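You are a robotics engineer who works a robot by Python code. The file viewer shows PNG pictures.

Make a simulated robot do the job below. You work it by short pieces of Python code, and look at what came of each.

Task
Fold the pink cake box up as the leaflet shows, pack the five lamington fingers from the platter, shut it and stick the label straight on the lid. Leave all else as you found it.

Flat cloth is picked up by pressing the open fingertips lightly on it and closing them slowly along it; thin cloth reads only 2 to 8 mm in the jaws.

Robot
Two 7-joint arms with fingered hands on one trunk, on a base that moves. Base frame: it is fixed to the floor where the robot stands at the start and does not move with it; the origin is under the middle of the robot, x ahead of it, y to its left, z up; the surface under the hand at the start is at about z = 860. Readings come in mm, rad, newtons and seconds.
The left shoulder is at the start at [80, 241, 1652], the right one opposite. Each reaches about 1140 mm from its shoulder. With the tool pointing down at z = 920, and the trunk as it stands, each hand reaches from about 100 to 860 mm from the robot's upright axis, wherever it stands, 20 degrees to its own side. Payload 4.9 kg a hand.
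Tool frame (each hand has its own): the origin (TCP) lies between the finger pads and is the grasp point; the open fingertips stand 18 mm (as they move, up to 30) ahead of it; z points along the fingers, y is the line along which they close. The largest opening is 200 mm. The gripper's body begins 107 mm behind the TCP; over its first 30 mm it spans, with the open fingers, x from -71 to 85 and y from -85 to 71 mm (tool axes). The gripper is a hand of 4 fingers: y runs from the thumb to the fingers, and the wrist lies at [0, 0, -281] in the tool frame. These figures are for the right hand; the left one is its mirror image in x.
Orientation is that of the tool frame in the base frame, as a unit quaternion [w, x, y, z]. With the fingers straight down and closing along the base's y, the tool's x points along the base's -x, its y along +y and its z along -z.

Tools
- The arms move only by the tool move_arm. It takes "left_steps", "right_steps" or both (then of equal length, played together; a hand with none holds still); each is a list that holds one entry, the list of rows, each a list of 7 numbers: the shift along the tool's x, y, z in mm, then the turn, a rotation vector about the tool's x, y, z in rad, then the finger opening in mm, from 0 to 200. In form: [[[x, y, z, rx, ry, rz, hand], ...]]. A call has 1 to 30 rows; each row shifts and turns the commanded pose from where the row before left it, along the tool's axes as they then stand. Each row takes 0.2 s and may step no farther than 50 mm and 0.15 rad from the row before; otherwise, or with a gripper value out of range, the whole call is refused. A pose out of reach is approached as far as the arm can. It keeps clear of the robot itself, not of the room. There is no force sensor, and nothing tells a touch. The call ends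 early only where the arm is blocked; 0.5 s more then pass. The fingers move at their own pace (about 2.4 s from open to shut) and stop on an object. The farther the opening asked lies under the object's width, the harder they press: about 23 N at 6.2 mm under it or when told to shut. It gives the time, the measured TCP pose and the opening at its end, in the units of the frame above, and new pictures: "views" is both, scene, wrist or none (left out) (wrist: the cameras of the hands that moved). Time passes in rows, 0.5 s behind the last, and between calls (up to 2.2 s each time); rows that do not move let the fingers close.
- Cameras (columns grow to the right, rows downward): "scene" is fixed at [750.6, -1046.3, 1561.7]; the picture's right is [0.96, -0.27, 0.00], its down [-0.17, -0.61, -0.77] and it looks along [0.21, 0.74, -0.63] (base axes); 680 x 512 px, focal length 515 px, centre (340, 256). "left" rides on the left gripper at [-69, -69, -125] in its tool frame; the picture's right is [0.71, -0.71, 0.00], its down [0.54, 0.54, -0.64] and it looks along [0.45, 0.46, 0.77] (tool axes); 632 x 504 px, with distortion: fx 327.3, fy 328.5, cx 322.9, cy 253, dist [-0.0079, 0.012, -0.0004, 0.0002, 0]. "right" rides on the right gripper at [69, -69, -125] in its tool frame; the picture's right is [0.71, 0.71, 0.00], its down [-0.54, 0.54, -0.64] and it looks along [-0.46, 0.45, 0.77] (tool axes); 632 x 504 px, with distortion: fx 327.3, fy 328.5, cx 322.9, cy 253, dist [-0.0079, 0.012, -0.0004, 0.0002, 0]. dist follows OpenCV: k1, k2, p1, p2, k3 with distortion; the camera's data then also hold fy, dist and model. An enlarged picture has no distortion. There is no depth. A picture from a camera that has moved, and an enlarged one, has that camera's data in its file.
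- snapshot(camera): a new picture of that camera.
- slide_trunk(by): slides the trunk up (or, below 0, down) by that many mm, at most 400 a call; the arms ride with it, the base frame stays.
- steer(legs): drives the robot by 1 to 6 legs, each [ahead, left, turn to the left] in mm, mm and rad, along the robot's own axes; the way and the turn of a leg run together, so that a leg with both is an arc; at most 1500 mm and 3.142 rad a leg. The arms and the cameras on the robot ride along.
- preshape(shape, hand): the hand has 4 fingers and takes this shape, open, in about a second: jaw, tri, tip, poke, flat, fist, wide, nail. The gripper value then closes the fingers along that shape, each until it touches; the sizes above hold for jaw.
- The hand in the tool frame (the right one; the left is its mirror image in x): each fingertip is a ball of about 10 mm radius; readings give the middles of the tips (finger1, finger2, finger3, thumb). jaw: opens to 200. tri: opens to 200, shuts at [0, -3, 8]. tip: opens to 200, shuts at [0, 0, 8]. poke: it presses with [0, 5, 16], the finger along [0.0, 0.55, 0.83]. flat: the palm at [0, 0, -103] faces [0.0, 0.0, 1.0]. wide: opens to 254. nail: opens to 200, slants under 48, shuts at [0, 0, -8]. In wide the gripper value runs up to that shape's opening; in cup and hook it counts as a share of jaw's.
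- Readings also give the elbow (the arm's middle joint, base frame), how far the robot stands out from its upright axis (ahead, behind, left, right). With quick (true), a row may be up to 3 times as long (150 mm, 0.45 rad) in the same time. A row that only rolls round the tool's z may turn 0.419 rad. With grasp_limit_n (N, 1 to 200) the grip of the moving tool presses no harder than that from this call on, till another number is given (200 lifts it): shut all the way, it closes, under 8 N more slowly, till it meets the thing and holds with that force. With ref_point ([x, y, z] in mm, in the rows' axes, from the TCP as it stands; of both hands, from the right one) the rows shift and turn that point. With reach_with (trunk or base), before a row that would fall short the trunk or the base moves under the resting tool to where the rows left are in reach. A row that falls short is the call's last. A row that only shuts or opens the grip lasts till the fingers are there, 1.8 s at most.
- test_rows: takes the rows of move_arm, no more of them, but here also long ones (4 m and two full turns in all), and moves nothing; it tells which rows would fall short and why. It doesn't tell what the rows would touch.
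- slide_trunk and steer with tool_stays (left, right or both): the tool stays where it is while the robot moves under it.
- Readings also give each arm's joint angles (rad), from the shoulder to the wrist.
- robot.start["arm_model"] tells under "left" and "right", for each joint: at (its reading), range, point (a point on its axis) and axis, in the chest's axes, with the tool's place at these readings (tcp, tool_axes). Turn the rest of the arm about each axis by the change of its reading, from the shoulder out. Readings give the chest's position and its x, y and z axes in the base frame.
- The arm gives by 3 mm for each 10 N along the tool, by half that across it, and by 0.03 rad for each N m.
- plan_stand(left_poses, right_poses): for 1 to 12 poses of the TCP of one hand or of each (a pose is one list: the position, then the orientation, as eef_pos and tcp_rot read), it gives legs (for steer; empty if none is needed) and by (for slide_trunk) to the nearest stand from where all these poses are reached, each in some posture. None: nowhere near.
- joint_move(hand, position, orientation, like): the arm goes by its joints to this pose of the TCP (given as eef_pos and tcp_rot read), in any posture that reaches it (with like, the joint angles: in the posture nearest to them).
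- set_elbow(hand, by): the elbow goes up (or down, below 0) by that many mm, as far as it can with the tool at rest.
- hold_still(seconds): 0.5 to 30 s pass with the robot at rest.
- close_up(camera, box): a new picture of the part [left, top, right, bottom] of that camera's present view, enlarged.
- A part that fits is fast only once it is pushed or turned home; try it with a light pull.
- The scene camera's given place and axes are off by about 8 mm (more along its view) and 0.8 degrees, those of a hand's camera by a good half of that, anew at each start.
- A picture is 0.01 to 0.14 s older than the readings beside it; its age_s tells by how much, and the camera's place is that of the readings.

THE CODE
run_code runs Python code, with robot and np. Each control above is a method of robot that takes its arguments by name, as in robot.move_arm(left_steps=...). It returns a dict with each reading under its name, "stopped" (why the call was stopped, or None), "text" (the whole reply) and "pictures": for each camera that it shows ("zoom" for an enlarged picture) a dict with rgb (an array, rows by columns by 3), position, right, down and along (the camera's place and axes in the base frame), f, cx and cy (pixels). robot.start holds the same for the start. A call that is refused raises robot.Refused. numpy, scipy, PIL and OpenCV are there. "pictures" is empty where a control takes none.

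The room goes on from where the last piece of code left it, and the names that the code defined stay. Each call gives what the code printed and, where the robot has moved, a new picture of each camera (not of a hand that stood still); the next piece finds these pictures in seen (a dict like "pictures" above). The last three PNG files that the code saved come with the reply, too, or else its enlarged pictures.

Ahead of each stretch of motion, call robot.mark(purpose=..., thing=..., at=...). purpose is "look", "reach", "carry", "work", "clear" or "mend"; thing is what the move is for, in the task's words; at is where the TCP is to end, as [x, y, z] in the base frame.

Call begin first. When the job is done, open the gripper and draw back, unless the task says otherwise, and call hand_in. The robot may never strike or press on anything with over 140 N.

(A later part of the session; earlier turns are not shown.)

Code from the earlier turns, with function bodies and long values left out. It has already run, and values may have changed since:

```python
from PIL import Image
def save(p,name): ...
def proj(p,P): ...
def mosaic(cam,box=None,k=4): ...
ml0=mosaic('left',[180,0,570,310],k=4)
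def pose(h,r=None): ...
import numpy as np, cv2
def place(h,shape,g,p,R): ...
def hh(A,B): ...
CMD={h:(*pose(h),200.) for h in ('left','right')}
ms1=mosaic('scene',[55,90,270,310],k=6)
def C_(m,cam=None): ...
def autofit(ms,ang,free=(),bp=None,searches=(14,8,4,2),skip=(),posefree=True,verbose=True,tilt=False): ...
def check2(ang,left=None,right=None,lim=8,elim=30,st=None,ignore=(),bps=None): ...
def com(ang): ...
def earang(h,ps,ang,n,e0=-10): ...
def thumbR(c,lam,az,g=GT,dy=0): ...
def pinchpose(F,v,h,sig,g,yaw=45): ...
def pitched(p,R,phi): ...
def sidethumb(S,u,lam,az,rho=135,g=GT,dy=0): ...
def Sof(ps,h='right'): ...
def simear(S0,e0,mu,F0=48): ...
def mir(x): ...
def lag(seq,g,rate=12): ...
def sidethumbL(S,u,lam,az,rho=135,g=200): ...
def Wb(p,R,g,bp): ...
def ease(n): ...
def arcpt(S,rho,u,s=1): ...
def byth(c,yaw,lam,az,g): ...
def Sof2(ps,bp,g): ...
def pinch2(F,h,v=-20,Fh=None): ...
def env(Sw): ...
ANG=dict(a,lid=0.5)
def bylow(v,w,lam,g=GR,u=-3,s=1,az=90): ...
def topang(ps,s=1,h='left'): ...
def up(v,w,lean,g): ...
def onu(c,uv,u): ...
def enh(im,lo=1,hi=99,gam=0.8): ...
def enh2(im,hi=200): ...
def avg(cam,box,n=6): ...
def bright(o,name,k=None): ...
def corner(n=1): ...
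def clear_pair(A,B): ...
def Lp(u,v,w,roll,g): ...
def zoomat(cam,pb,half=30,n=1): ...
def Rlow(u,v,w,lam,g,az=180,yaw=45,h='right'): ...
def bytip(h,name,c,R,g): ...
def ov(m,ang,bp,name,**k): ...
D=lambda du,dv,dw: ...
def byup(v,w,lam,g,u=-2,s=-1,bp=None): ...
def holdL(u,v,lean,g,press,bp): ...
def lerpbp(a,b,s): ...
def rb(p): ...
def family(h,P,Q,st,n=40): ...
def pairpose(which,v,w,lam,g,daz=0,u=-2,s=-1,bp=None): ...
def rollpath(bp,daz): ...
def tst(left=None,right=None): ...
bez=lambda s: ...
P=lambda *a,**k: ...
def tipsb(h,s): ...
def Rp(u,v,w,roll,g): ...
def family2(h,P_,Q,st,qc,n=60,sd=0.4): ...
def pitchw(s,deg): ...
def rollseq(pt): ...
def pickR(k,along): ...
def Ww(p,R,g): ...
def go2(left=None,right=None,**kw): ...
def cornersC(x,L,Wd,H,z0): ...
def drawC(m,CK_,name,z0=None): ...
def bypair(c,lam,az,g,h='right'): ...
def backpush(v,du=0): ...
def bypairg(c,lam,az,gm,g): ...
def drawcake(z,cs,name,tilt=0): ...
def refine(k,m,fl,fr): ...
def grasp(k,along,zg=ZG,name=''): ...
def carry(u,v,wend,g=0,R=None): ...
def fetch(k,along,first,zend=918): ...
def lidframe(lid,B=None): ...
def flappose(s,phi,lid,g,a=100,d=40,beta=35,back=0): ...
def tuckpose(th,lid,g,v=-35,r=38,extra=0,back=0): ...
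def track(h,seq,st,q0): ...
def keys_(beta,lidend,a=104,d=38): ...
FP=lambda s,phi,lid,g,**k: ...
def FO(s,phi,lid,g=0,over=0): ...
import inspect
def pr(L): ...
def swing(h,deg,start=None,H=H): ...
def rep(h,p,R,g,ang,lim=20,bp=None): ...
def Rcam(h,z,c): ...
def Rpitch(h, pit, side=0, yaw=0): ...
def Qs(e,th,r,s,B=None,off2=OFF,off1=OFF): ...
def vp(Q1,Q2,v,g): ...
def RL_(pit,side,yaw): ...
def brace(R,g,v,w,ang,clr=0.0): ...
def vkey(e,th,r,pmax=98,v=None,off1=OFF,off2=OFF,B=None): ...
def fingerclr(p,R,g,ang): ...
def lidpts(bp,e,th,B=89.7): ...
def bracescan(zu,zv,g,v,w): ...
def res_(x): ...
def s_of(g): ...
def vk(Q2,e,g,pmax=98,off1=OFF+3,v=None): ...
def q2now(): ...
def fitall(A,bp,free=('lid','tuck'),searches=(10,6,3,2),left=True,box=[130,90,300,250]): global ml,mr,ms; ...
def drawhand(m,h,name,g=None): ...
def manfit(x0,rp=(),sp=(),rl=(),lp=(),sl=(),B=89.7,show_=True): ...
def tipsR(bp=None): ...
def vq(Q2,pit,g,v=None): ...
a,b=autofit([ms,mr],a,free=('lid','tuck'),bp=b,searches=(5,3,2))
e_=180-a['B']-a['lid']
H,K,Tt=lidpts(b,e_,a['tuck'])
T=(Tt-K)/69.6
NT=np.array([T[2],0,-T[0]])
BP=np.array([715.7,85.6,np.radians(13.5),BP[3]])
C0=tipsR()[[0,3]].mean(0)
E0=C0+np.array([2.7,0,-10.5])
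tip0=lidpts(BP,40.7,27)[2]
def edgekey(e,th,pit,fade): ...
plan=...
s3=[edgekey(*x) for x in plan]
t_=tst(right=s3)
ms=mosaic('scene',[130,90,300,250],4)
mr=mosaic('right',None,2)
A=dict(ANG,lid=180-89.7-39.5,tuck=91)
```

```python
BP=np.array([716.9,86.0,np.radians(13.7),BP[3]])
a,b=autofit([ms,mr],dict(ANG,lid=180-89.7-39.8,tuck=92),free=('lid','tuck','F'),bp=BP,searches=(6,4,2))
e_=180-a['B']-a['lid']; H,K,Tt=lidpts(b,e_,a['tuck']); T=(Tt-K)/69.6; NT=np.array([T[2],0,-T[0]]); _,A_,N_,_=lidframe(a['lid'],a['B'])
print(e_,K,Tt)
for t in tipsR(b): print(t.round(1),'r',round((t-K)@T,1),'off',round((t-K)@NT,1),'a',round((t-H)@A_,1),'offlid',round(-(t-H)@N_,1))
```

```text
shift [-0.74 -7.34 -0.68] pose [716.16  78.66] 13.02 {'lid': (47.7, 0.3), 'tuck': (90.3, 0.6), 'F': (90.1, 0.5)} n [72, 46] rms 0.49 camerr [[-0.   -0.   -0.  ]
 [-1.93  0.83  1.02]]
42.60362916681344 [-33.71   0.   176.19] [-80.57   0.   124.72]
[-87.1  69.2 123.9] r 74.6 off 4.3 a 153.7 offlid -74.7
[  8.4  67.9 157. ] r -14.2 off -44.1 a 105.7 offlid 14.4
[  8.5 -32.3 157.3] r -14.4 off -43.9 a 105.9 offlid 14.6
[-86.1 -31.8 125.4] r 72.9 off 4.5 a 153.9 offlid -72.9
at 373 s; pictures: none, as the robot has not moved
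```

```python
ANG.update(lid=180-89.7-40,tuck=92)
def where(e,th):
    H,K,Tt=lidpts(BP,e,th); T=(Tt-K)/69.6; NT=np.array([T[2],0,-T[0]]); NT*=np.sign(-NT[0]); _,A_,N_,_=lidframe(180-89.7-e,89.7)
    for t in tipsR(): print(t.round(1),'r',round((t-K)@T,1),'off',round((t-K)@NT,1),'a',round((t-H)@A_,1),'offlid',round(-(t-H)@N_,1))
where(40,92)
def vk2(e,th,r,g=124,off1=12.5,off2=11.0):
    Q1,Q2,a1=Qs(e,th,r,s_of(g),off1=off1,off2=off2); return vp(Q1,Q2,10,g)
plan=[(39.7,95,68,18),(38.5,100,65,15),(36.5,104,60,13),(34,106.5,55,12.5),(31,107,49,12.5),(28,107,44,12.5),(25,107,39,12.5),(22.5,107,36.5,12.5),(21.5,107,36,12.5)]
s4=[vk2(e,th,r,off1=o) for e,th,r,o in plan]; pr([CMD['right']]+s4)
print(tst(right=s4))
check2([dict(ANG,lid=180-89.7-x[0],tuck=x[1]) for x in plan],left=[CMD['left']]*len(s4),right=s4,lim=14,elim=30)
SLc=place('left','jaw',80,*pose('left')); print([hh(SLc,place('right','jaw',g,p,R)) for p,R,g in s4])
```

```text
[-88.8  63.3 123.9] r 68.3 off 10.8 a 158.2 offlid -68.6
[  6.8  60.9 157. ] r -16.6 off -44.1 a 106.2 offlid 18.1
[  5.6 -39.4 157.3] r -16.1 off -43.1 a 107.3 offlid 17.6
[-89.  -37.7 125.4] r 67.3 off 11.8 a 159.2 offlid -67.6
[-43.1  10.  148. ] z [ 0.33 -0.   -0.95] y [0.67 0.7  0.23] 124
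[-40.8  10.  144.7] z [ 0.32  0.   -0.95] y [0.67 0.71 0.23] 124
[-33.9  10.  136.4] z [ 0.24  0.   -0.97] y [0.69 0.71 0.17] 124
[-28.2  10.  129.4] z [ 0.17  0.   -0.98] y [0.7  0.71 0.12] 124
[-25.4  10.  124.6] z [ 0.14 -0.   -0.99] y [0.7  0.71 0.1 ] 124
[-24.8  10.  121.1] z [ 0.12  0.   -0.99] y [0.7  0.71 0.09] 124
[-25.2  10.  117.8] z [ 0.11  0.   -0.99] y [0.7  0.71 0.08] 124
[-25.8  10.  114.6] z [ 0.11  0.   -0.99] y [0.7  0.71 0.08] 124
[-26.8  10.  111.3] z [ 0.13  0.   -0.99] y [0.7  0.71 0.09] 124
[-27.3  10.  109.7] z [ 0.14  0.   -0.99] y [0.7  0.71 0.1 ] 124
every row is in reach
0 L B:13.0/f2_1 lid:13.0/f2_1 | R lid:7.0/tip3 tuck:-0.1/tip4 | hh (8.9, 'arm', 'body')
1 L B:13.0/f2_1 lid:13.0/f2_1 | R lid:4.0/tip3 tuck:-0.2/tip4 | hh (15.4, 'arm', 'body')
2 L B:13.0/f2_1 lid:13.0/f2_1 | R lid:2.1/tip2 tuck:-0.2/tip1 | hh (19.6, 'arm', 'body')
3 L B:13.0/f2_1 lid:13.0/f2_1 | R lid:1.6/tip2 tuck:-0.3/tip4 | hh (22.8, 'arm', 'body')
4 L B:13.0/f2_1 lid:13.0/f2_1 | R lid:1.6/tip2 tuck:-0.3/tip4 | hh (23.7, 'palm', 'f2_1')
5 L B:13.0/f2_1 lid:13.0/f2_1 | R lid:1.6/tip3 tuck:-0.4/tip1 | hh (23.5, 'palm', 'f2_1')
6 L B:13.0/f2_1 lid:13.0/f2_1 | R lid:1.6/tip2 tuck:-0.5/f1_2 | hh (23.8, 'palm', 'f2_1')
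7 L B:13.0/f2_1 lid:13.0/f2_1 | R F:12.0/tip1 lid:1.6/tip3 tuck:-0.7/f4_2 | hh (21.8, 'arm', 'body')
8 L B:13.0/f2_1 lid:13.0/f2_1 | R F:9.8/tip1 lid:1.6/tip2 tuck:-0.8/f4_2 | hh (20.1, 'arm', 'body')
rows 9
[(49.3, 'palm', 'tip2'), (43.2, 'palm', 'f2_1'), (32.2, 'palm', 'f2_1'), (26.1, 'palm', 'f2_1'), (23.5, 'palm', 'f2_1'), (23.3, 'palm', 'f2_1'), (23.6, 'palm', 'f2_1'), (25.6, 'palm', 'f2_1'), (26.9, 'palm', 'f2_1')]
at 373 s; pictures: scene
```

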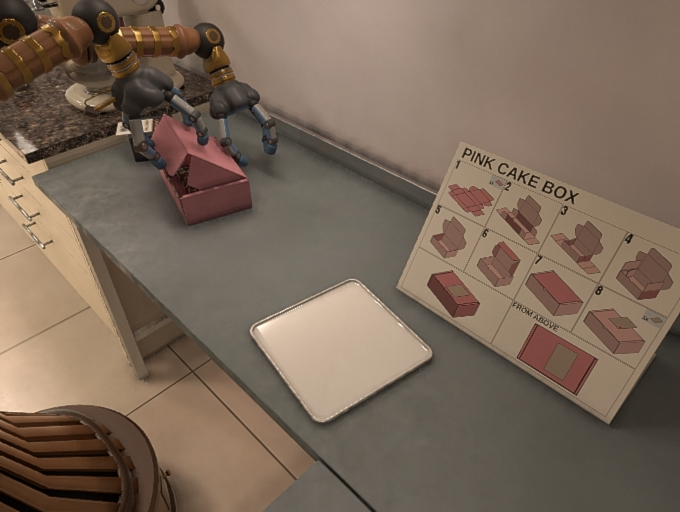

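```python
robot.mark(purpose='work',thing='lid and tuck flap of the cake box',at=[float(x) for x in s4[-1][0]])
go2(right=s4[:5])
ms=mosaic('scene',[130,90,300,250],4); mr=mosaic('right',None,2)
A=dict(ANG,lid=180-89.7-31,tuck=107)
ov(ms,A,BP,'a.png'); ov(mr,A,BP,'c.png'); where(31,107)
```

```text
TEXT ["right joints allow a turn about the tool's z of: [1.92, -2.793]"]
left box [150.6  27.1  57. ] err [-0.5 -0.6  0. ] rot [-0.42  0.2   0.3 ] g 79.9 q [-0.019, 0.733, -0.192, 0.672, 0.66, -1.344, -2.822]
   tips [[-48.9, 0.2, 8.0], [0.1, 49.8, 9.0], [49.3, 0.9, 7.3], [0.3, -49.8, 7.7]]
right box [-24.3  12.1 124.1] err [-0.   2.2  3. ] rot [ 0.37 -0.62 -0.33] g 125.0 q [-1.353, 0.721, 1.323, 1.503, -0.737, -1.552, -0.483]
   tips [[71.5, -0.9, 7.6], [-0.7, 73.3, 8.0], [-73.2, 0.7, 8.0], [0.4, -72.8, 7.7]]
t 374.5 stopped None base [169.9, -290.6, 0.523] chest [178.1, -284.4, 1582.4]
[-73.8  62.4 110. ] r 46.0 off 11.1 a 147.0 offlid -47.2
[ 28.9  63.1 123.3] r 8.2 off -85.3 a 65.8 offlid 17.1
[ 28.2 -39.5 122.9] r 8.8 off -84.7 a 66.2 offlid 16.4
[-74.9 -38.7 109.5] r 46.8 off 12.1 a 147.6 offlid -48.3
at 375 s; pictures: scene, right, a.png, c.png
```

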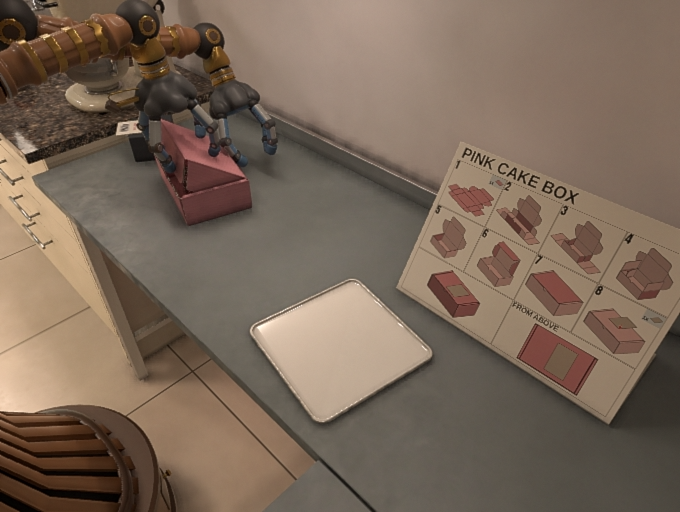

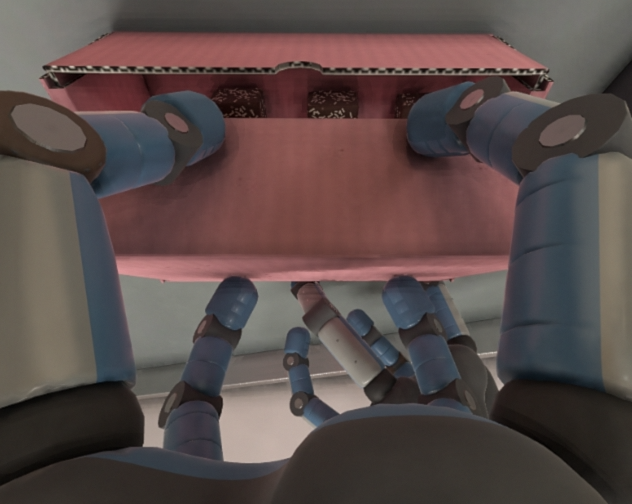

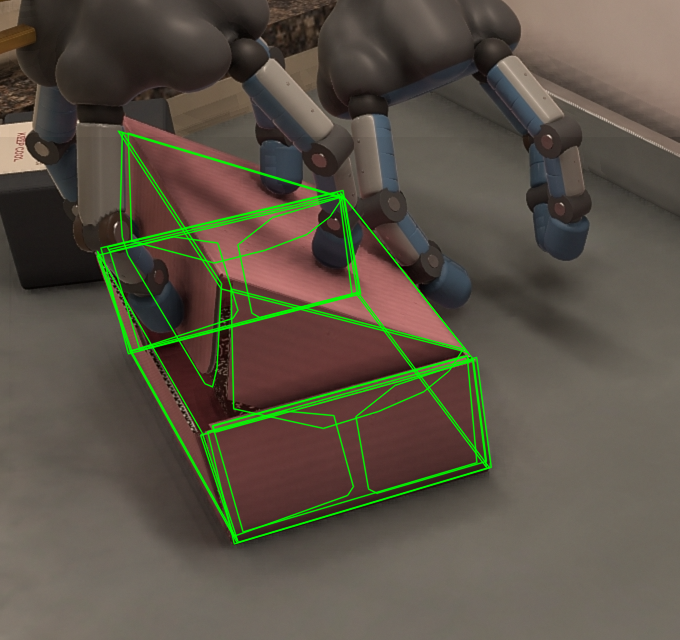

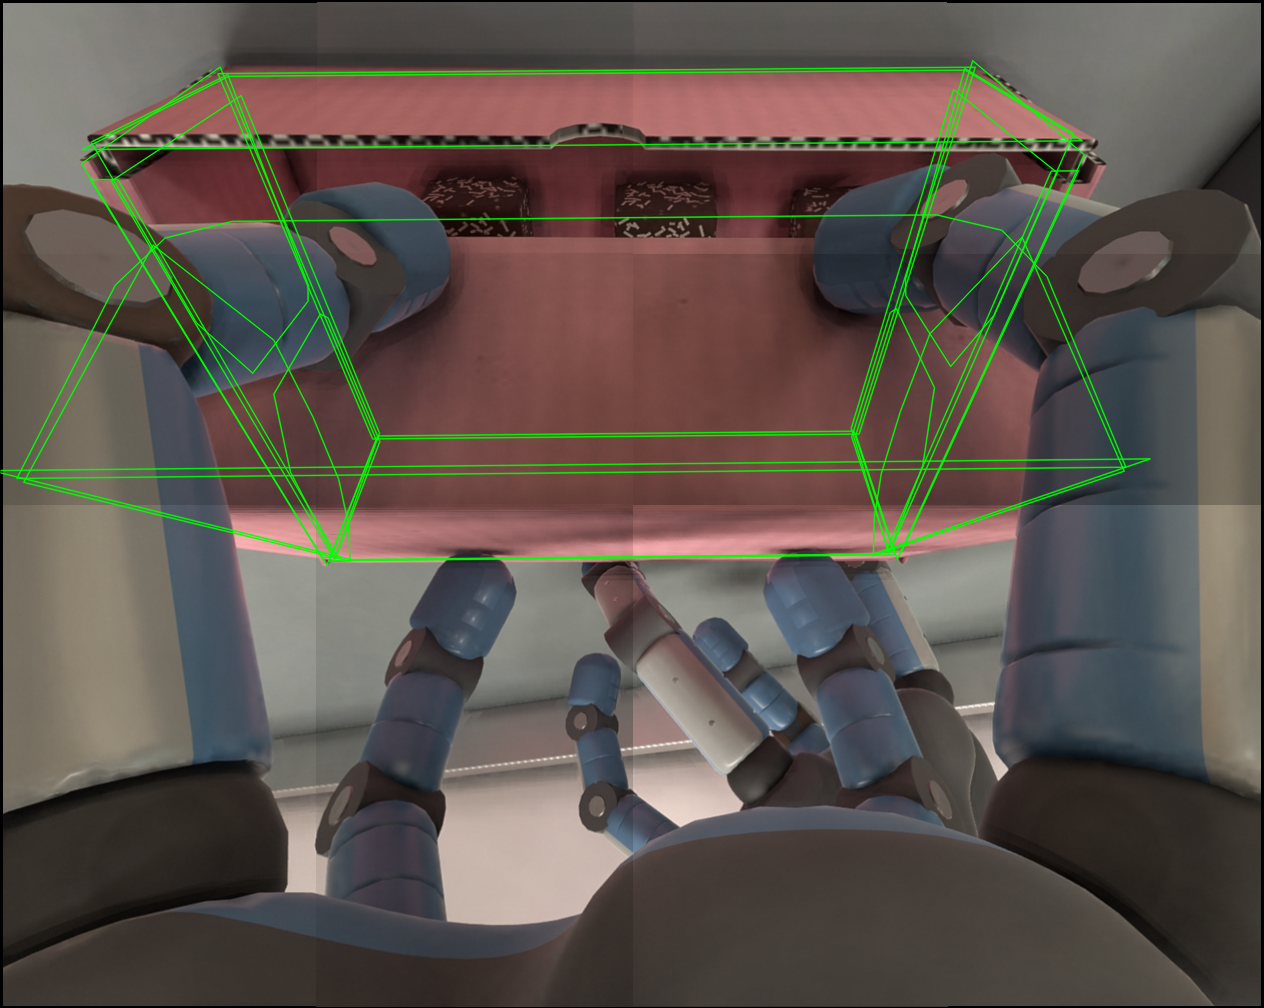

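```python
plan=[(31,107,50,10),(28,107,45,9),(25,107,40.5,8.5),(22.5,107,38,8.5),(21.5,107,37.5,8.5)]
s5=[vk2(e,th,r,off1=o) for e,th,r,o in plan]
print(tst(right=s5))
go2(right=s5)
ms=mosaic('scene',[130,90,300,250],4); mr=mosaic('right',None,2)
A=dict(ANG,lid=180-89.7-22,tuck=107)
ov(ms,A,BP,'a.png'); ov(mr,A,BP,'c.png'); where(22,107)
```

```text
every row is in reach
TEXT ["right joints allow a turn about the tool's z of: [2.094, -2.793]"]
left box [148.4  26.7  57. ] err [-2.6 -1.5  0. ] rot [-0.36  0.29  0.18] g 80.0 q [-0.019, 0.733, -0.192, 0.67, 0.66, -1.342, -2.824]
   tips [[-48.9, 0.2, 8.0], [0.3, 50.0, 7.1], [49.3, 0.9, 7.3], [0.3, -49.8, 7.7]]
right box [-27.8  10.  111.6] err [-0.8 -0.2  4.9] rot [ 0.52 -1.06 -0.07] g 119.7 q [-1.354, 0.707, 1.328, 1.484, -0.719, -1.532, -0.475]
   tips [[68.6, -1.1, 8.3], [-1.2, 69.6, 7.6], [-68.7, 1.1, 7.7], [-0.2, -71.0, 8.4]]
t 376.4 stopped None base [169.9, -290.6, 0.523] chest [175.5, -285.4, 1583.3]
[-75.6  57.8  97.2] r 34.8 off 10.2 a 149.4 offlid -36.2
[ 22.9  58.3 110.9] r 12.6 off -86.6 a 63.3 offlid 13.3
[ 22.1 -37.9 110.2] r 13.2 off -85.9 a 63.8 offlid 12.4
[-76.4 -40.2  96.5] r 35.5 off 11.0 a 149.9 offlid -37.1
at 376 s; pictures: scene, right, a.png, c.png
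```

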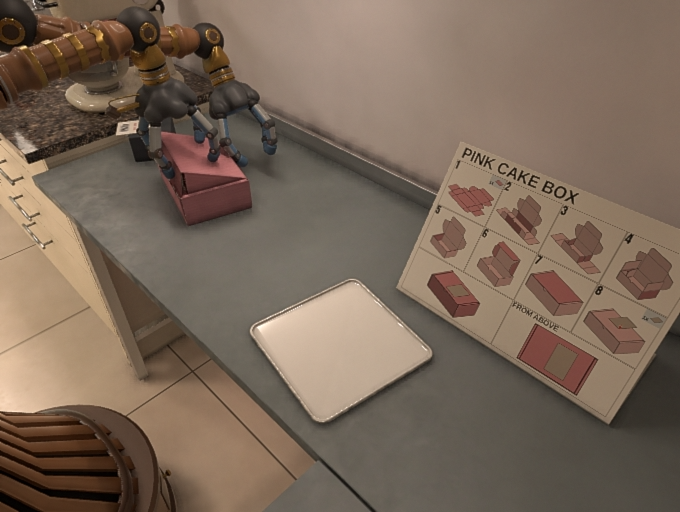

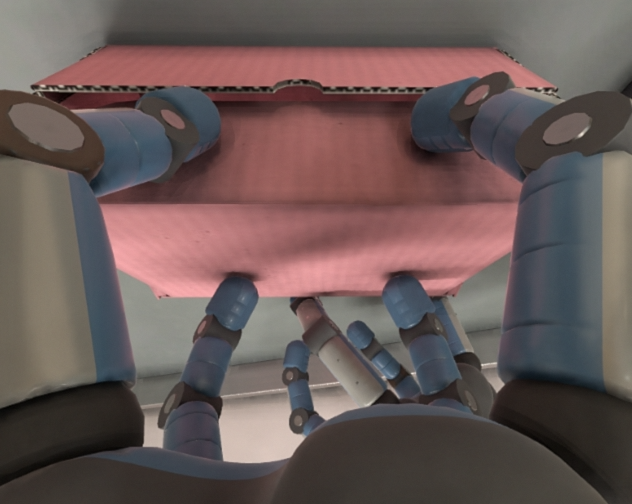

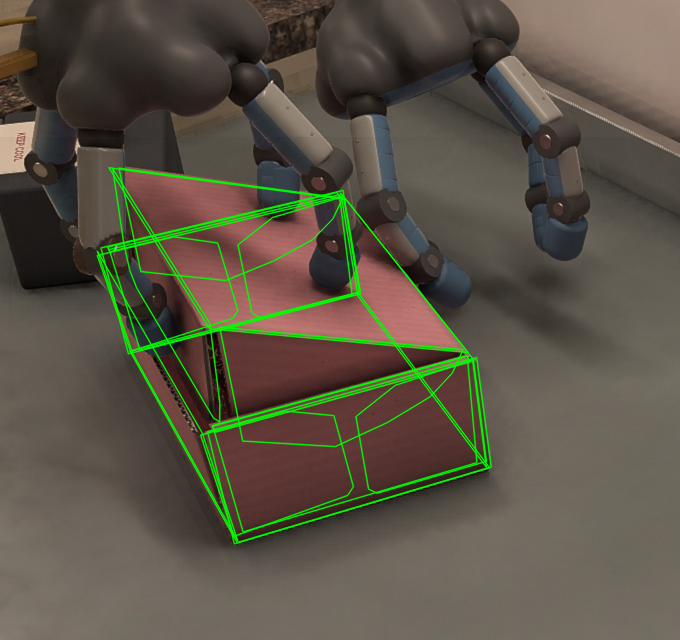

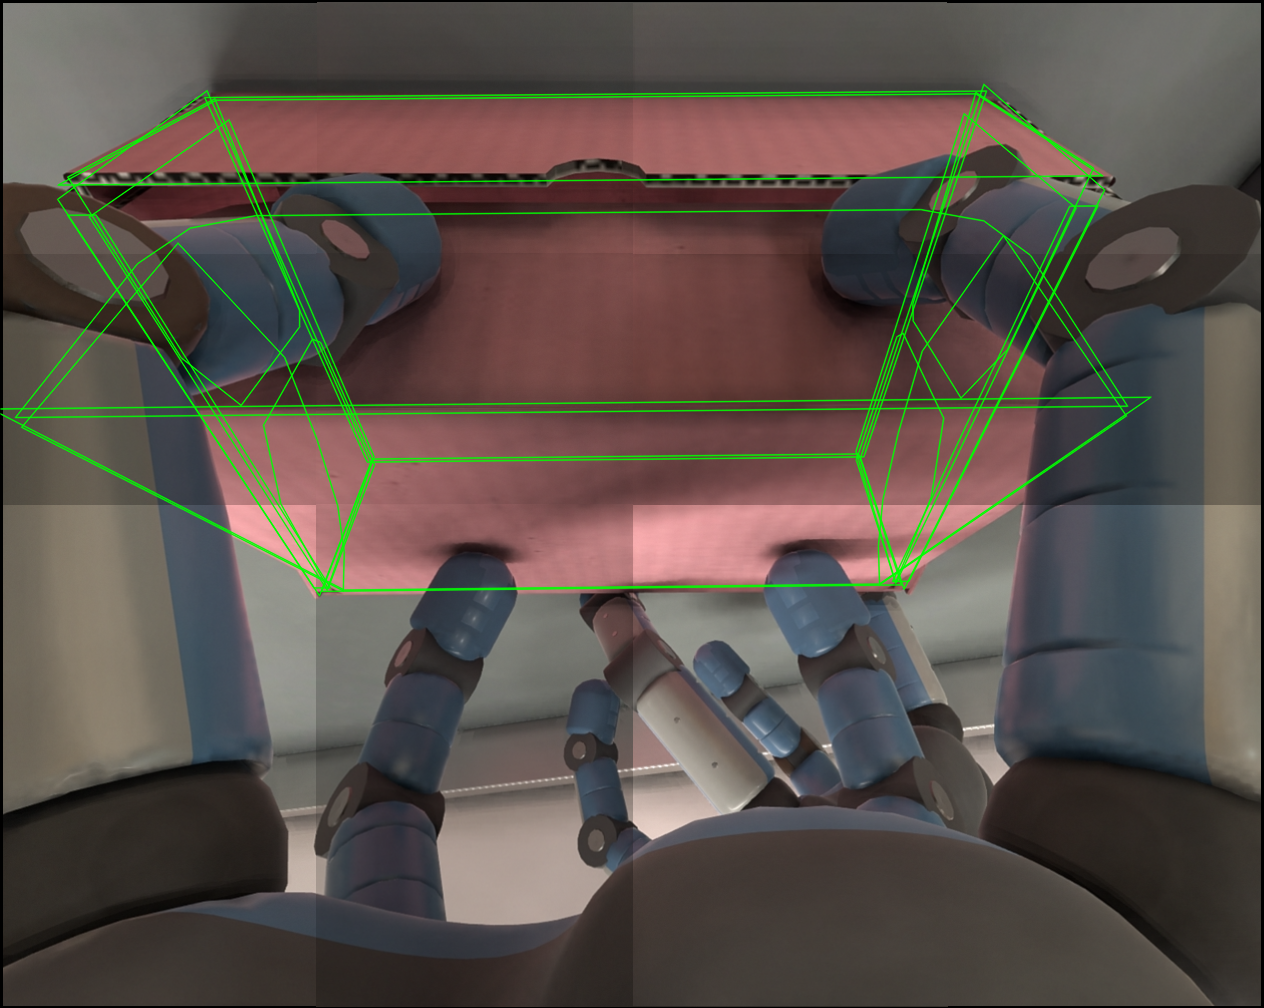

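```python
ANG.update(lid=180-89.7-22,tuck=107)
def v1(e,a1,pit,g,off1=8.0,gm=None,v=10):
    H,A_,N_,_=lidframe(180-89.7-e,89.7); Q1=H+a1*A_-off1*N_; t=np.radians(pit-90); Q2=Q1+s_of(gm or g)*np.array([-np.cos(t),0,np.sin(t)])
    p,R,_=vp(Q1,Q2,v,g); return (p,R,g)
plan=[(21,64,83.5,140,130),(19.5,64,86,140,136),(17,64,90,140,138),(14,64,94.5,140,138),(11,64,98.5,140,138),(9,64,101,140,138),(8.5,64,101.5,140,138)]
s6=[v1(e,a1,pit,g,7.5,gm) for e,a1,pit,g,gm in plan]; pr([CMD['right']]+s6)
t_=tst(right=s6); print(t_)
check2([dict(ANG,lid=180-89.7-x[0],tuck=th) for x,th in zip(plan,[102,98,96,94,92,91,91])],left=[CMD['left']]*len(s6),right=s6,lim=12,elim=30,ignore=('B',))
```

```text
[-27.   10.  106.8] z [ 0.11  0.   -0.99] y [0.7  0.71 0.08] 124
[-34.1  10.  106.7] z [ 0.11 -0.   -0.99] y [0.7  0.71 0.08] 140
[-36.9  10.  107.4] z [ 0.07 -0.   -1.  ] y [0.71 0.71 0.05] 140
[-38.4  10.  108.7] z [ 0.  0. -1.] y [0.71 0.71 0.  ] 140
[-38.8  10.  109.9] z [-0.08  0.   -1.  ] y [ 0.7   0.71 -0.06] 140
[-38.9  10.  110.6] z [-0.15  0.   -0.99] y [ 0.7   0.71 -0.1 ] 140
[-38.8  10.  110.8] z [-0.19 -0.   -0.98] y [ 0.69  0.71 -0.13] 140
[-38.8  10.  110.7] z [-0.2   0.   -0.98] y [ 0.69  0.71 -0.14] 140
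every row is in reach
0 R F:8.6/tip4 lid:-1.7/tip3 tuck:8.8/tip4 | hh (19.8, 'arm', 'body')
1 R lid:-2.8/tip2 tuck:10.3/tip1 | hh (22.7, 'arm', 'body')
2 R lid:-3.1/tip2 | hh (24.7, 'arm', 'body')
3 R lid:-3.2/tip2
4 R lid:-3.3/tip2 | hh (23.3, 'palm', 'f2_0')
5 R lid:-3.3/tip2 | hh (21.1, 'palm', 'f2_0')
6 R lid:-3.3/tip2 | hh (20.8, 'palm', 'f2_0')
rows 7
at 376 s; pictures: scene
```

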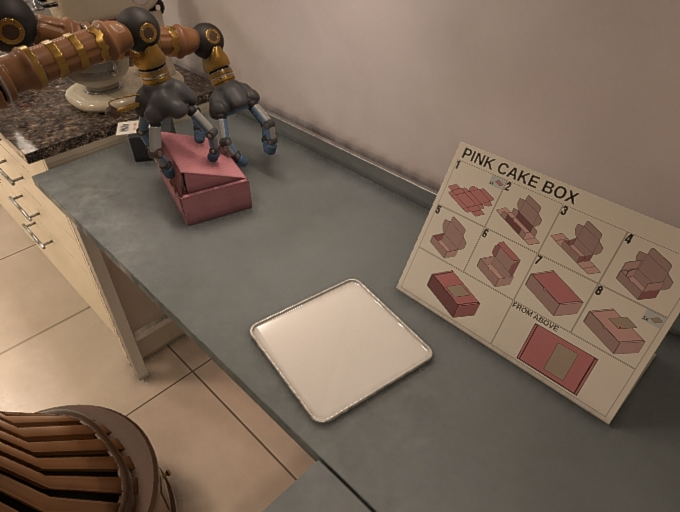

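```python
robot.mark(purpose='work',thing='lid of the cake box',at=[float(x) for x in s6[-1][0]])
go2(right=s6)
ms=mosaic('scene',[130,90,300,250],4); mr=mosaic('right',None,2)
A=dict(ANG,lid=180-89.7-10,tuck=92)
ov(ms,A,BP,'a.png'); ov(mr,A,BP,'c.png'); where(10,92)
```

```text
TEXT ["right joints allow a turn about the tool's z of: [3.665, -2.793]"]
left box [149.   27.5  57. ] err [-2.1 -0.6  0. ] rot [-0.28  0.13  0.12] g 79.9 q [-0.017, 0.724, -0.192, 0.691, 0.658, -1.349, -2.819]
   tips [[-48.9, 0.2, 8.0], [0.3, 50.0, 7.1], [49.3, 0.9, 7.3], [0.3, -49.8, 7.7]]
right box [-36.1  10.8 114.5] err [2.5 1.5 3.9] rot [ 0.02 -0.77 -0.16] g 143.3 q [-1.141, 0.84, 1.326, 1.286, -0.764, -1.735, -0.555]
   tips [[79.5, 0.5, 9.6], [1.0, 83.1, 7.3], [-81.7, -0.8, 7.7], [-0.1, -79.7, 8.9]]
t 378.3 stopped None base [169.9, -290.6, 0.523] chest [179.1, -285.0, 1581.4]
[-92.6  67.6 115.4] r -11.4 off 23.4 a 173.6 offlid 10.6
[19.8 70.1 96.4] r -8.2 off -90.5 a 59.6 offlid 11.4
[ 18.5 -47.7  96.5] r -8.1 off -89.2 a 60.9 offlid 11.3
[-93.2 -45.4 116.5] r -12.4 off 24.2 a 174.3 offlid 11.5
at 378 s; pictures: scene, right, a.png, c.png
```

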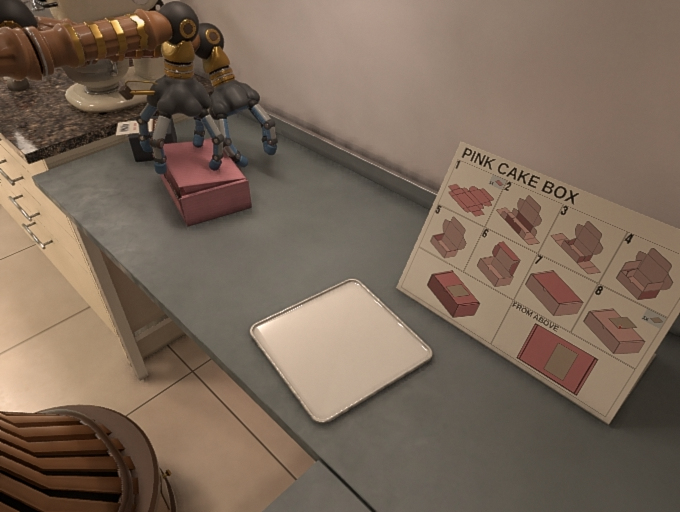

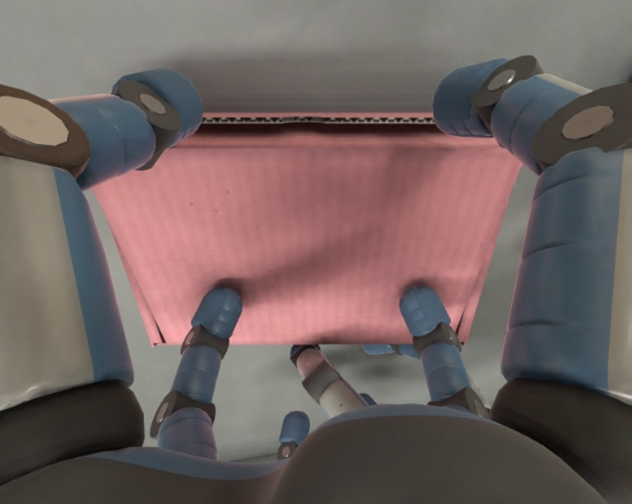

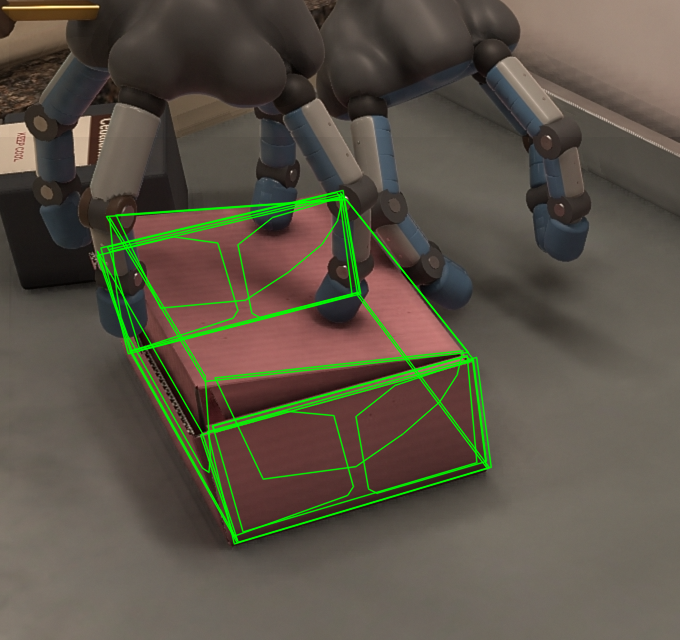

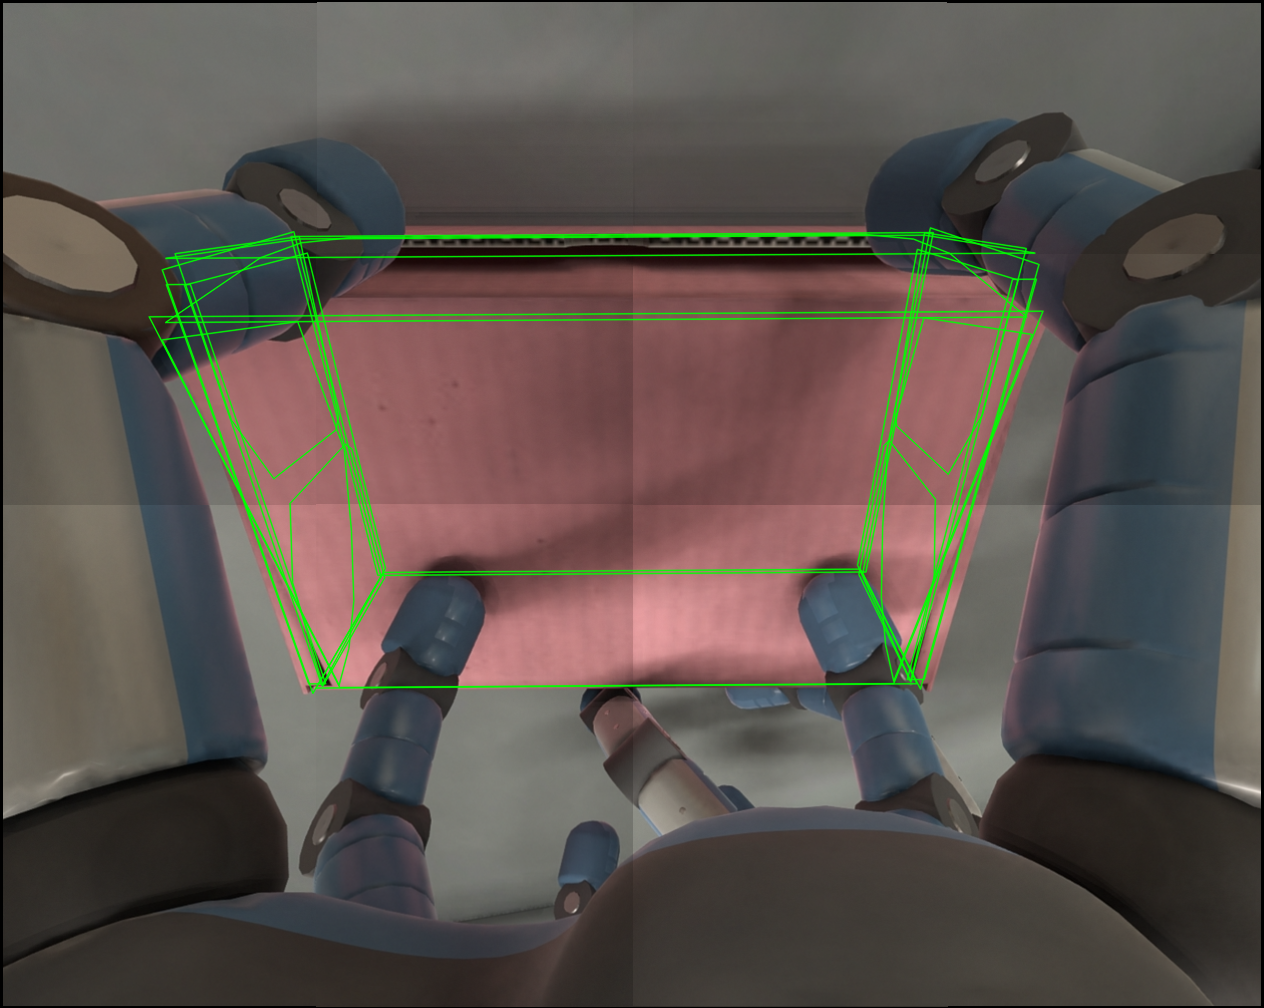

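```python
BP[:2]+=D(-2,0,0)[:2]
def v2(e,a2,pit,g,off2,v):
    H,A_,N_,_=lidframe(180-89.7-e,89.7); return vq(H+a2*A_-off2*N_,pit,g,v)
s7=[v1(10,60,102.5,128,11.5,136,v=9),v1(10,61,103.5,112,12.5,122,v=8),v1(10,62,104,96,12.5,106,v=6),v1(10,62,104,84,12.5,92,v=4),v1(10,62,103,84,12.5,84,v=2),
    v2(9.5,135,98,84,11.5,1),v2(7,135,94,84,10.5,0),v2(4,135,91,84,10,0),v2(1.5,135,88,84,9.5,0),v2(0,135,87,84,9,0),v2(0,135,87,84,8.5,0)]
pr([CMD['right']]+s7)
t_=tst(right=s7); print(t_)
SLc=place('left','jaw',80,*pose('left')); print([hh(SLc,place('right','jaw',g,p,R))[0] for p,R,g in s7])
if t_.startswith('every'):
    robot.mark(purpose='work',thing='lid of the cake box',at=[float(x) for x in s7[-1][0]])
    go2(right=s7)
    ms=mosaic('scene',[130,90,300,250],4); mr=mosaic('right',None,2)
    A=dict(ANG,lid=180-89.7-0,tuck=88)
    ov(mr,A,BP,'c.png'); where(0,88)
    z=zoomat('scene',[0,-40,60],55,2); bright(z,'a.png')
```

```text
[-36.8  10.  110.7] z [-0.2   0.   -0.98] y [ 0.69  0.71 -0.14] 140
[-32.7   9.  116.3] z [-0.22 -0.   -0.98] y [ 0.69  0.71 -0.15] 128
[-28.3   8.  117.2] z [-0.23 -0.   -0.97] y [ 0.69  0.71 -0.17] 112
[-23.7   6.  116.4] z [-0.24  0.   -0.97] y [ 0.69  0.71 -0.17] 96
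[-18.9   4.  115.2] z [-0.24  0.   -0.97] y [ 0.69  0.71 -0.17] 84
[-16.4   2.  114. ] z [-0.22  0.   -0.97] y [ 0.69  0.71 -0.16] 84
[-17.2   1.  111.2] z [-0.14  0.   -0.99] y [ 0.7   0.71 -0.1 ] 84
[-19.   -0.  107.1] z [-0.07  0.   -1.  ] y [ 0.71  0.71 -0.05] 84
[-20.6  -0.  101.6] z [-0.02 -0.   -1.  ] y [ 0.71  0.71 -0.01] 84
[-21.7  -0.   97.1] z [ 0.03 -0.   -1.  ] y [0.71 0.71 0.02] 84
[-22.2  -0.   93.7] z [ 0.05 -0.   -1.  ] y [0.71 0.71 0.04] 84
[-22.2  -0.   93.2] z [ 0.05 -0.   -1.  ] y [0.71 0.71 0.04] 84
every row is in reach
[14.9, 12.7, 11.5, 9.7, 9.0, 14.4, 20.0, 25.0, 29.5, 31.3, 31.3]
TEXT ["right joints allow a turn about the tool's z of: [2.443, -2.793]"]
left box [151.1  27.8  57. ] err [-2.1 -0.3  0. ] rot [-0.28  0.13  0.12] g 79.9 q [-0.017, 0.728, -0.192, 0.679, 0.66, -1.344, -2.824]
   tips [[-48.9, 0.2, 8.0], [0.3, 50.0, 7.1], [49.3, 0.9, 7.3], [0.3, -49.8, 7.7]]
right box [-21.8  -0.2  94.6] err [ 0.4 -0.1  1.4] rot [ 0.04  0.09 -0.02] g 84.3 q [-1.292, 0.724, 1.339, 1.426, -0.714, -1.559, -0.51]
   tips [[51.8, -0.4, 7.7], [-0.2, 51.2, 7.9], [-51.5, 0.5, 8.0], [0.6, -52.3, 8.0]]
t 380.7 stopped None base [169.9, -290.6, 0.523] chest [177.3, -284.4, 1581.3]
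[-58.3  36.2  85.1] r -10.8 off -14.6 a 134.8 offlid 10.3
[14.9 35.9 88.6] r -16.9 off -87.6 a 61.6 offlid 13.8
[ 15.3 -36.2  88.5] r -16.7 off -88.0 a 61.2 offlid 13.7
[-58.8 -36.7  84.7] r -10.4 off -14.1 a 135.3 offlid 9.9
at 381 s; pictures: scene, right, c.png, a.png
```

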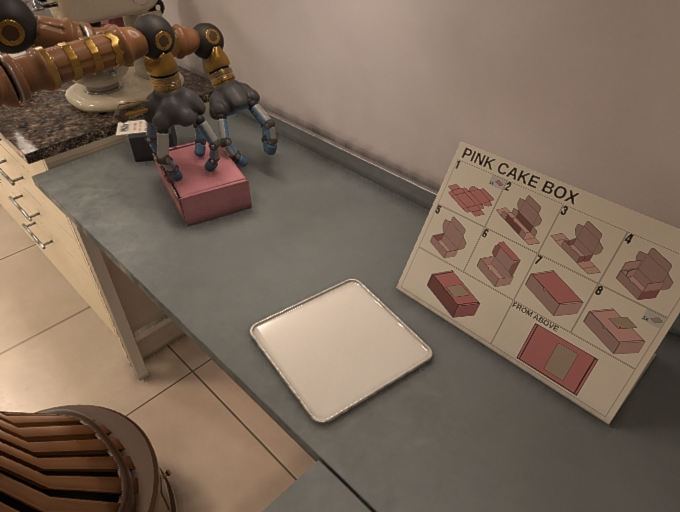

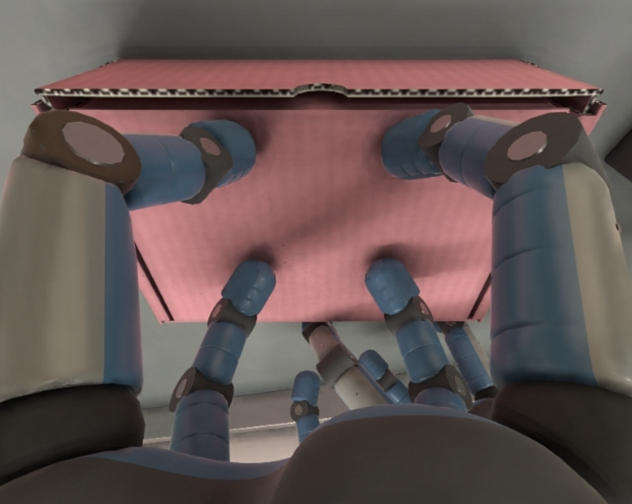

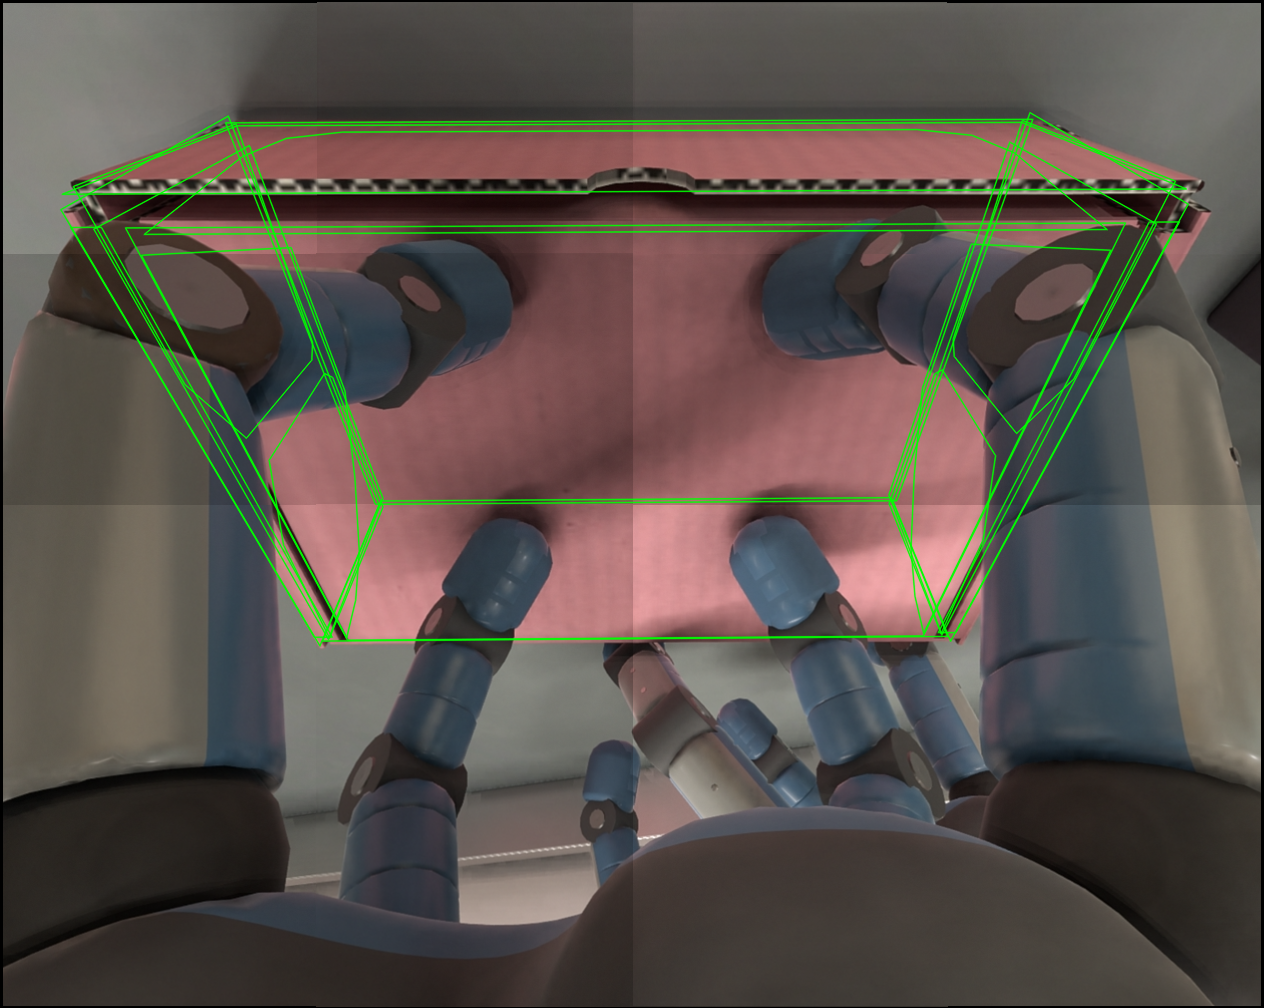

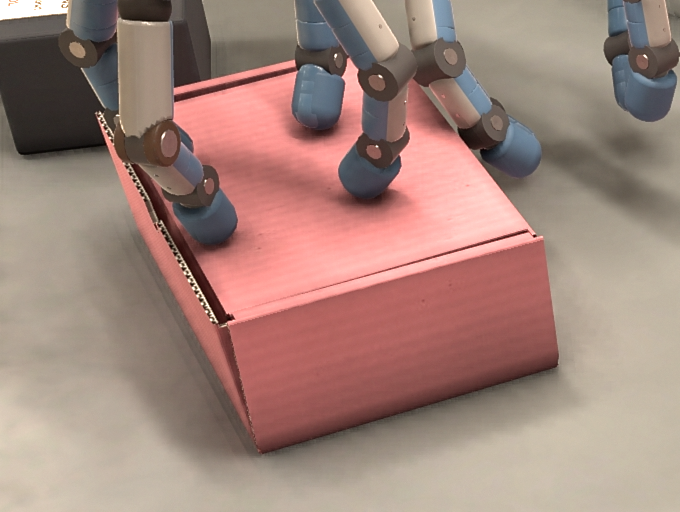

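```python
ANG.update(lid=90.3,tuck=88,F=85)
z=avg('scene',[105,105,185,170],3) if False else robot.close_up(camera='scene',box=[105,105,190,170])['pictures']['zoom']; save(z,'a.png'); zS=z
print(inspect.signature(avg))
for nm in ['ms0','ml0','mr0','ms1','ml1','mr1']:
    m=globals()[nm]; c=C_(m); uv=np.array(proj(c,np.array([560,345,940.]))).ravel()[:2]; print(nm,m['rgb'].shape,np.round(c['position']),uv.round())
```

```text
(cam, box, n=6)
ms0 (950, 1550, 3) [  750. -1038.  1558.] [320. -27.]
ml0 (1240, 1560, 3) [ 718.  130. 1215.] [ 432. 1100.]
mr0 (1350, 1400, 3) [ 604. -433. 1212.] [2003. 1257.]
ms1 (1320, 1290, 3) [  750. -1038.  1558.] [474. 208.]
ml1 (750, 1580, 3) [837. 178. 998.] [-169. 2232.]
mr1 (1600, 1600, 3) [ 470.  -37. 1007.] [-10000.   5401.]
at 381 s; pictures: a.png
```

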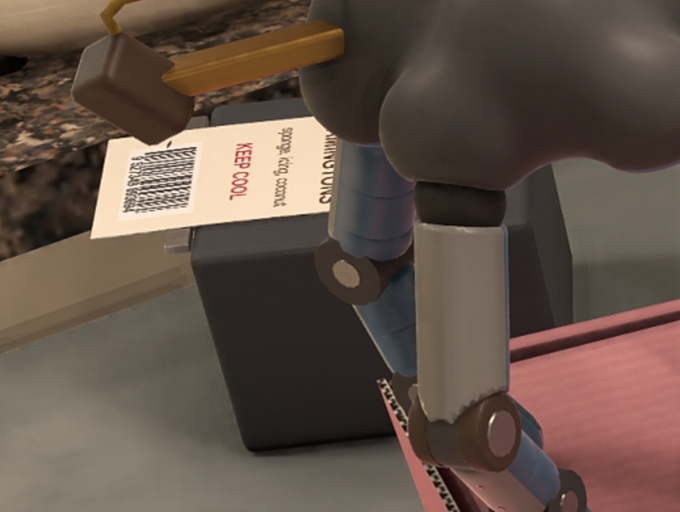

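```python
def crop(m,P,half,name,k=3):
    c=C_(m); uv=np.array(proj(c,np.array(P,float))).ravel()[:2]; x0,y0=int(max(uv[0]-half,0)),int(max(uv[1]-half*.75,0))
    im=m['rgb'][y0:y0+int(1.5*half),x0:x0+2*half]; im=cv2.resize(im,None,fx=k,fy=k,interpolation=cv2.INTER_CUBIC); Image.fromarray(im).save(name); print(name,x0,y0,k)
crop(ms1,[570,345,915],190,'a.png'); crop(ml0,[560,345,940],250,'b.png',2)
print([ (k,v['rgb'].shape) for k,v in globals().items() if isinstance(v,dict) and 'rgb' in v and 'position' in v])
```

```text
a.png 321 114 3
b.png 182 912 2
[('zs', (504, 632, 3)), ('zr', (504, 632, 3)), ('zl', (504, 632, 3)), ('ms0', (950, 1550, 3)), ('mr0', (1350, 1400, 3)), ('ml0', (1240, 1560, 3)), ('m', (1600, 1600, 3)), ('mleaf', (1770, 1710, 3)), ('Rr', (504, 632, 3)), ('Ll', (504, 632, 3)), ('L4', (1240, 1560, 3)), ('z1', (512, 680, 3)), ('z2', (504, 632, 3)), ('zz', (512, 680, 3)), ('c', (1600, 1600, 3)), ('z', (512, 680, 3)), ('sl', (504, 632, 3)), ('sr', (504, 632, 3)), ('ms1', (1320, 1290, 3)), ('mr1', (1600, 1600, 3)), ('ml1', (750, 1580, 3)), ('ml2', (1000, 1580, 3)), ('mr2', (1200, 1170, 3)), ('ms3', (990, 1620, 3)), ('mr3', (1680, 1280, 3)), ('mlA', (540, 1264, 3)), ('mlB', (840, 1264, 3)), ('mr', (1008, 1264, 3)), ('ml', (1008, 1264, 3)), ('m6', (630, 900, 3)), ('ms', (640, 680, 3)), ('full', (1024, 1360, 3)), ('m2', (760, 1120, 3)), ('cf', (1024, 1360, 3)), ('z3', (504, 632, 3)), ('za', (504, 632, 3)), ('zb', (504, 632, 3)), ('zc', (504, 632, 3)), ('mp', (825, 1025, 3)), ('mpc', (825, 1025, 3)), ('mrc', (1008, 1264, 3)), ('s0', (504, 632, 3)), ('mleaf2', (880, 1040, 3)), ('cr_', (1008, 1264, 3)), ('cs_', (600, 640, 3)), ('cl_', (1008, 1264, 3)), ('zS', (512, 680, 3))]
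at 381 s; pictures: a.png, b.png
```

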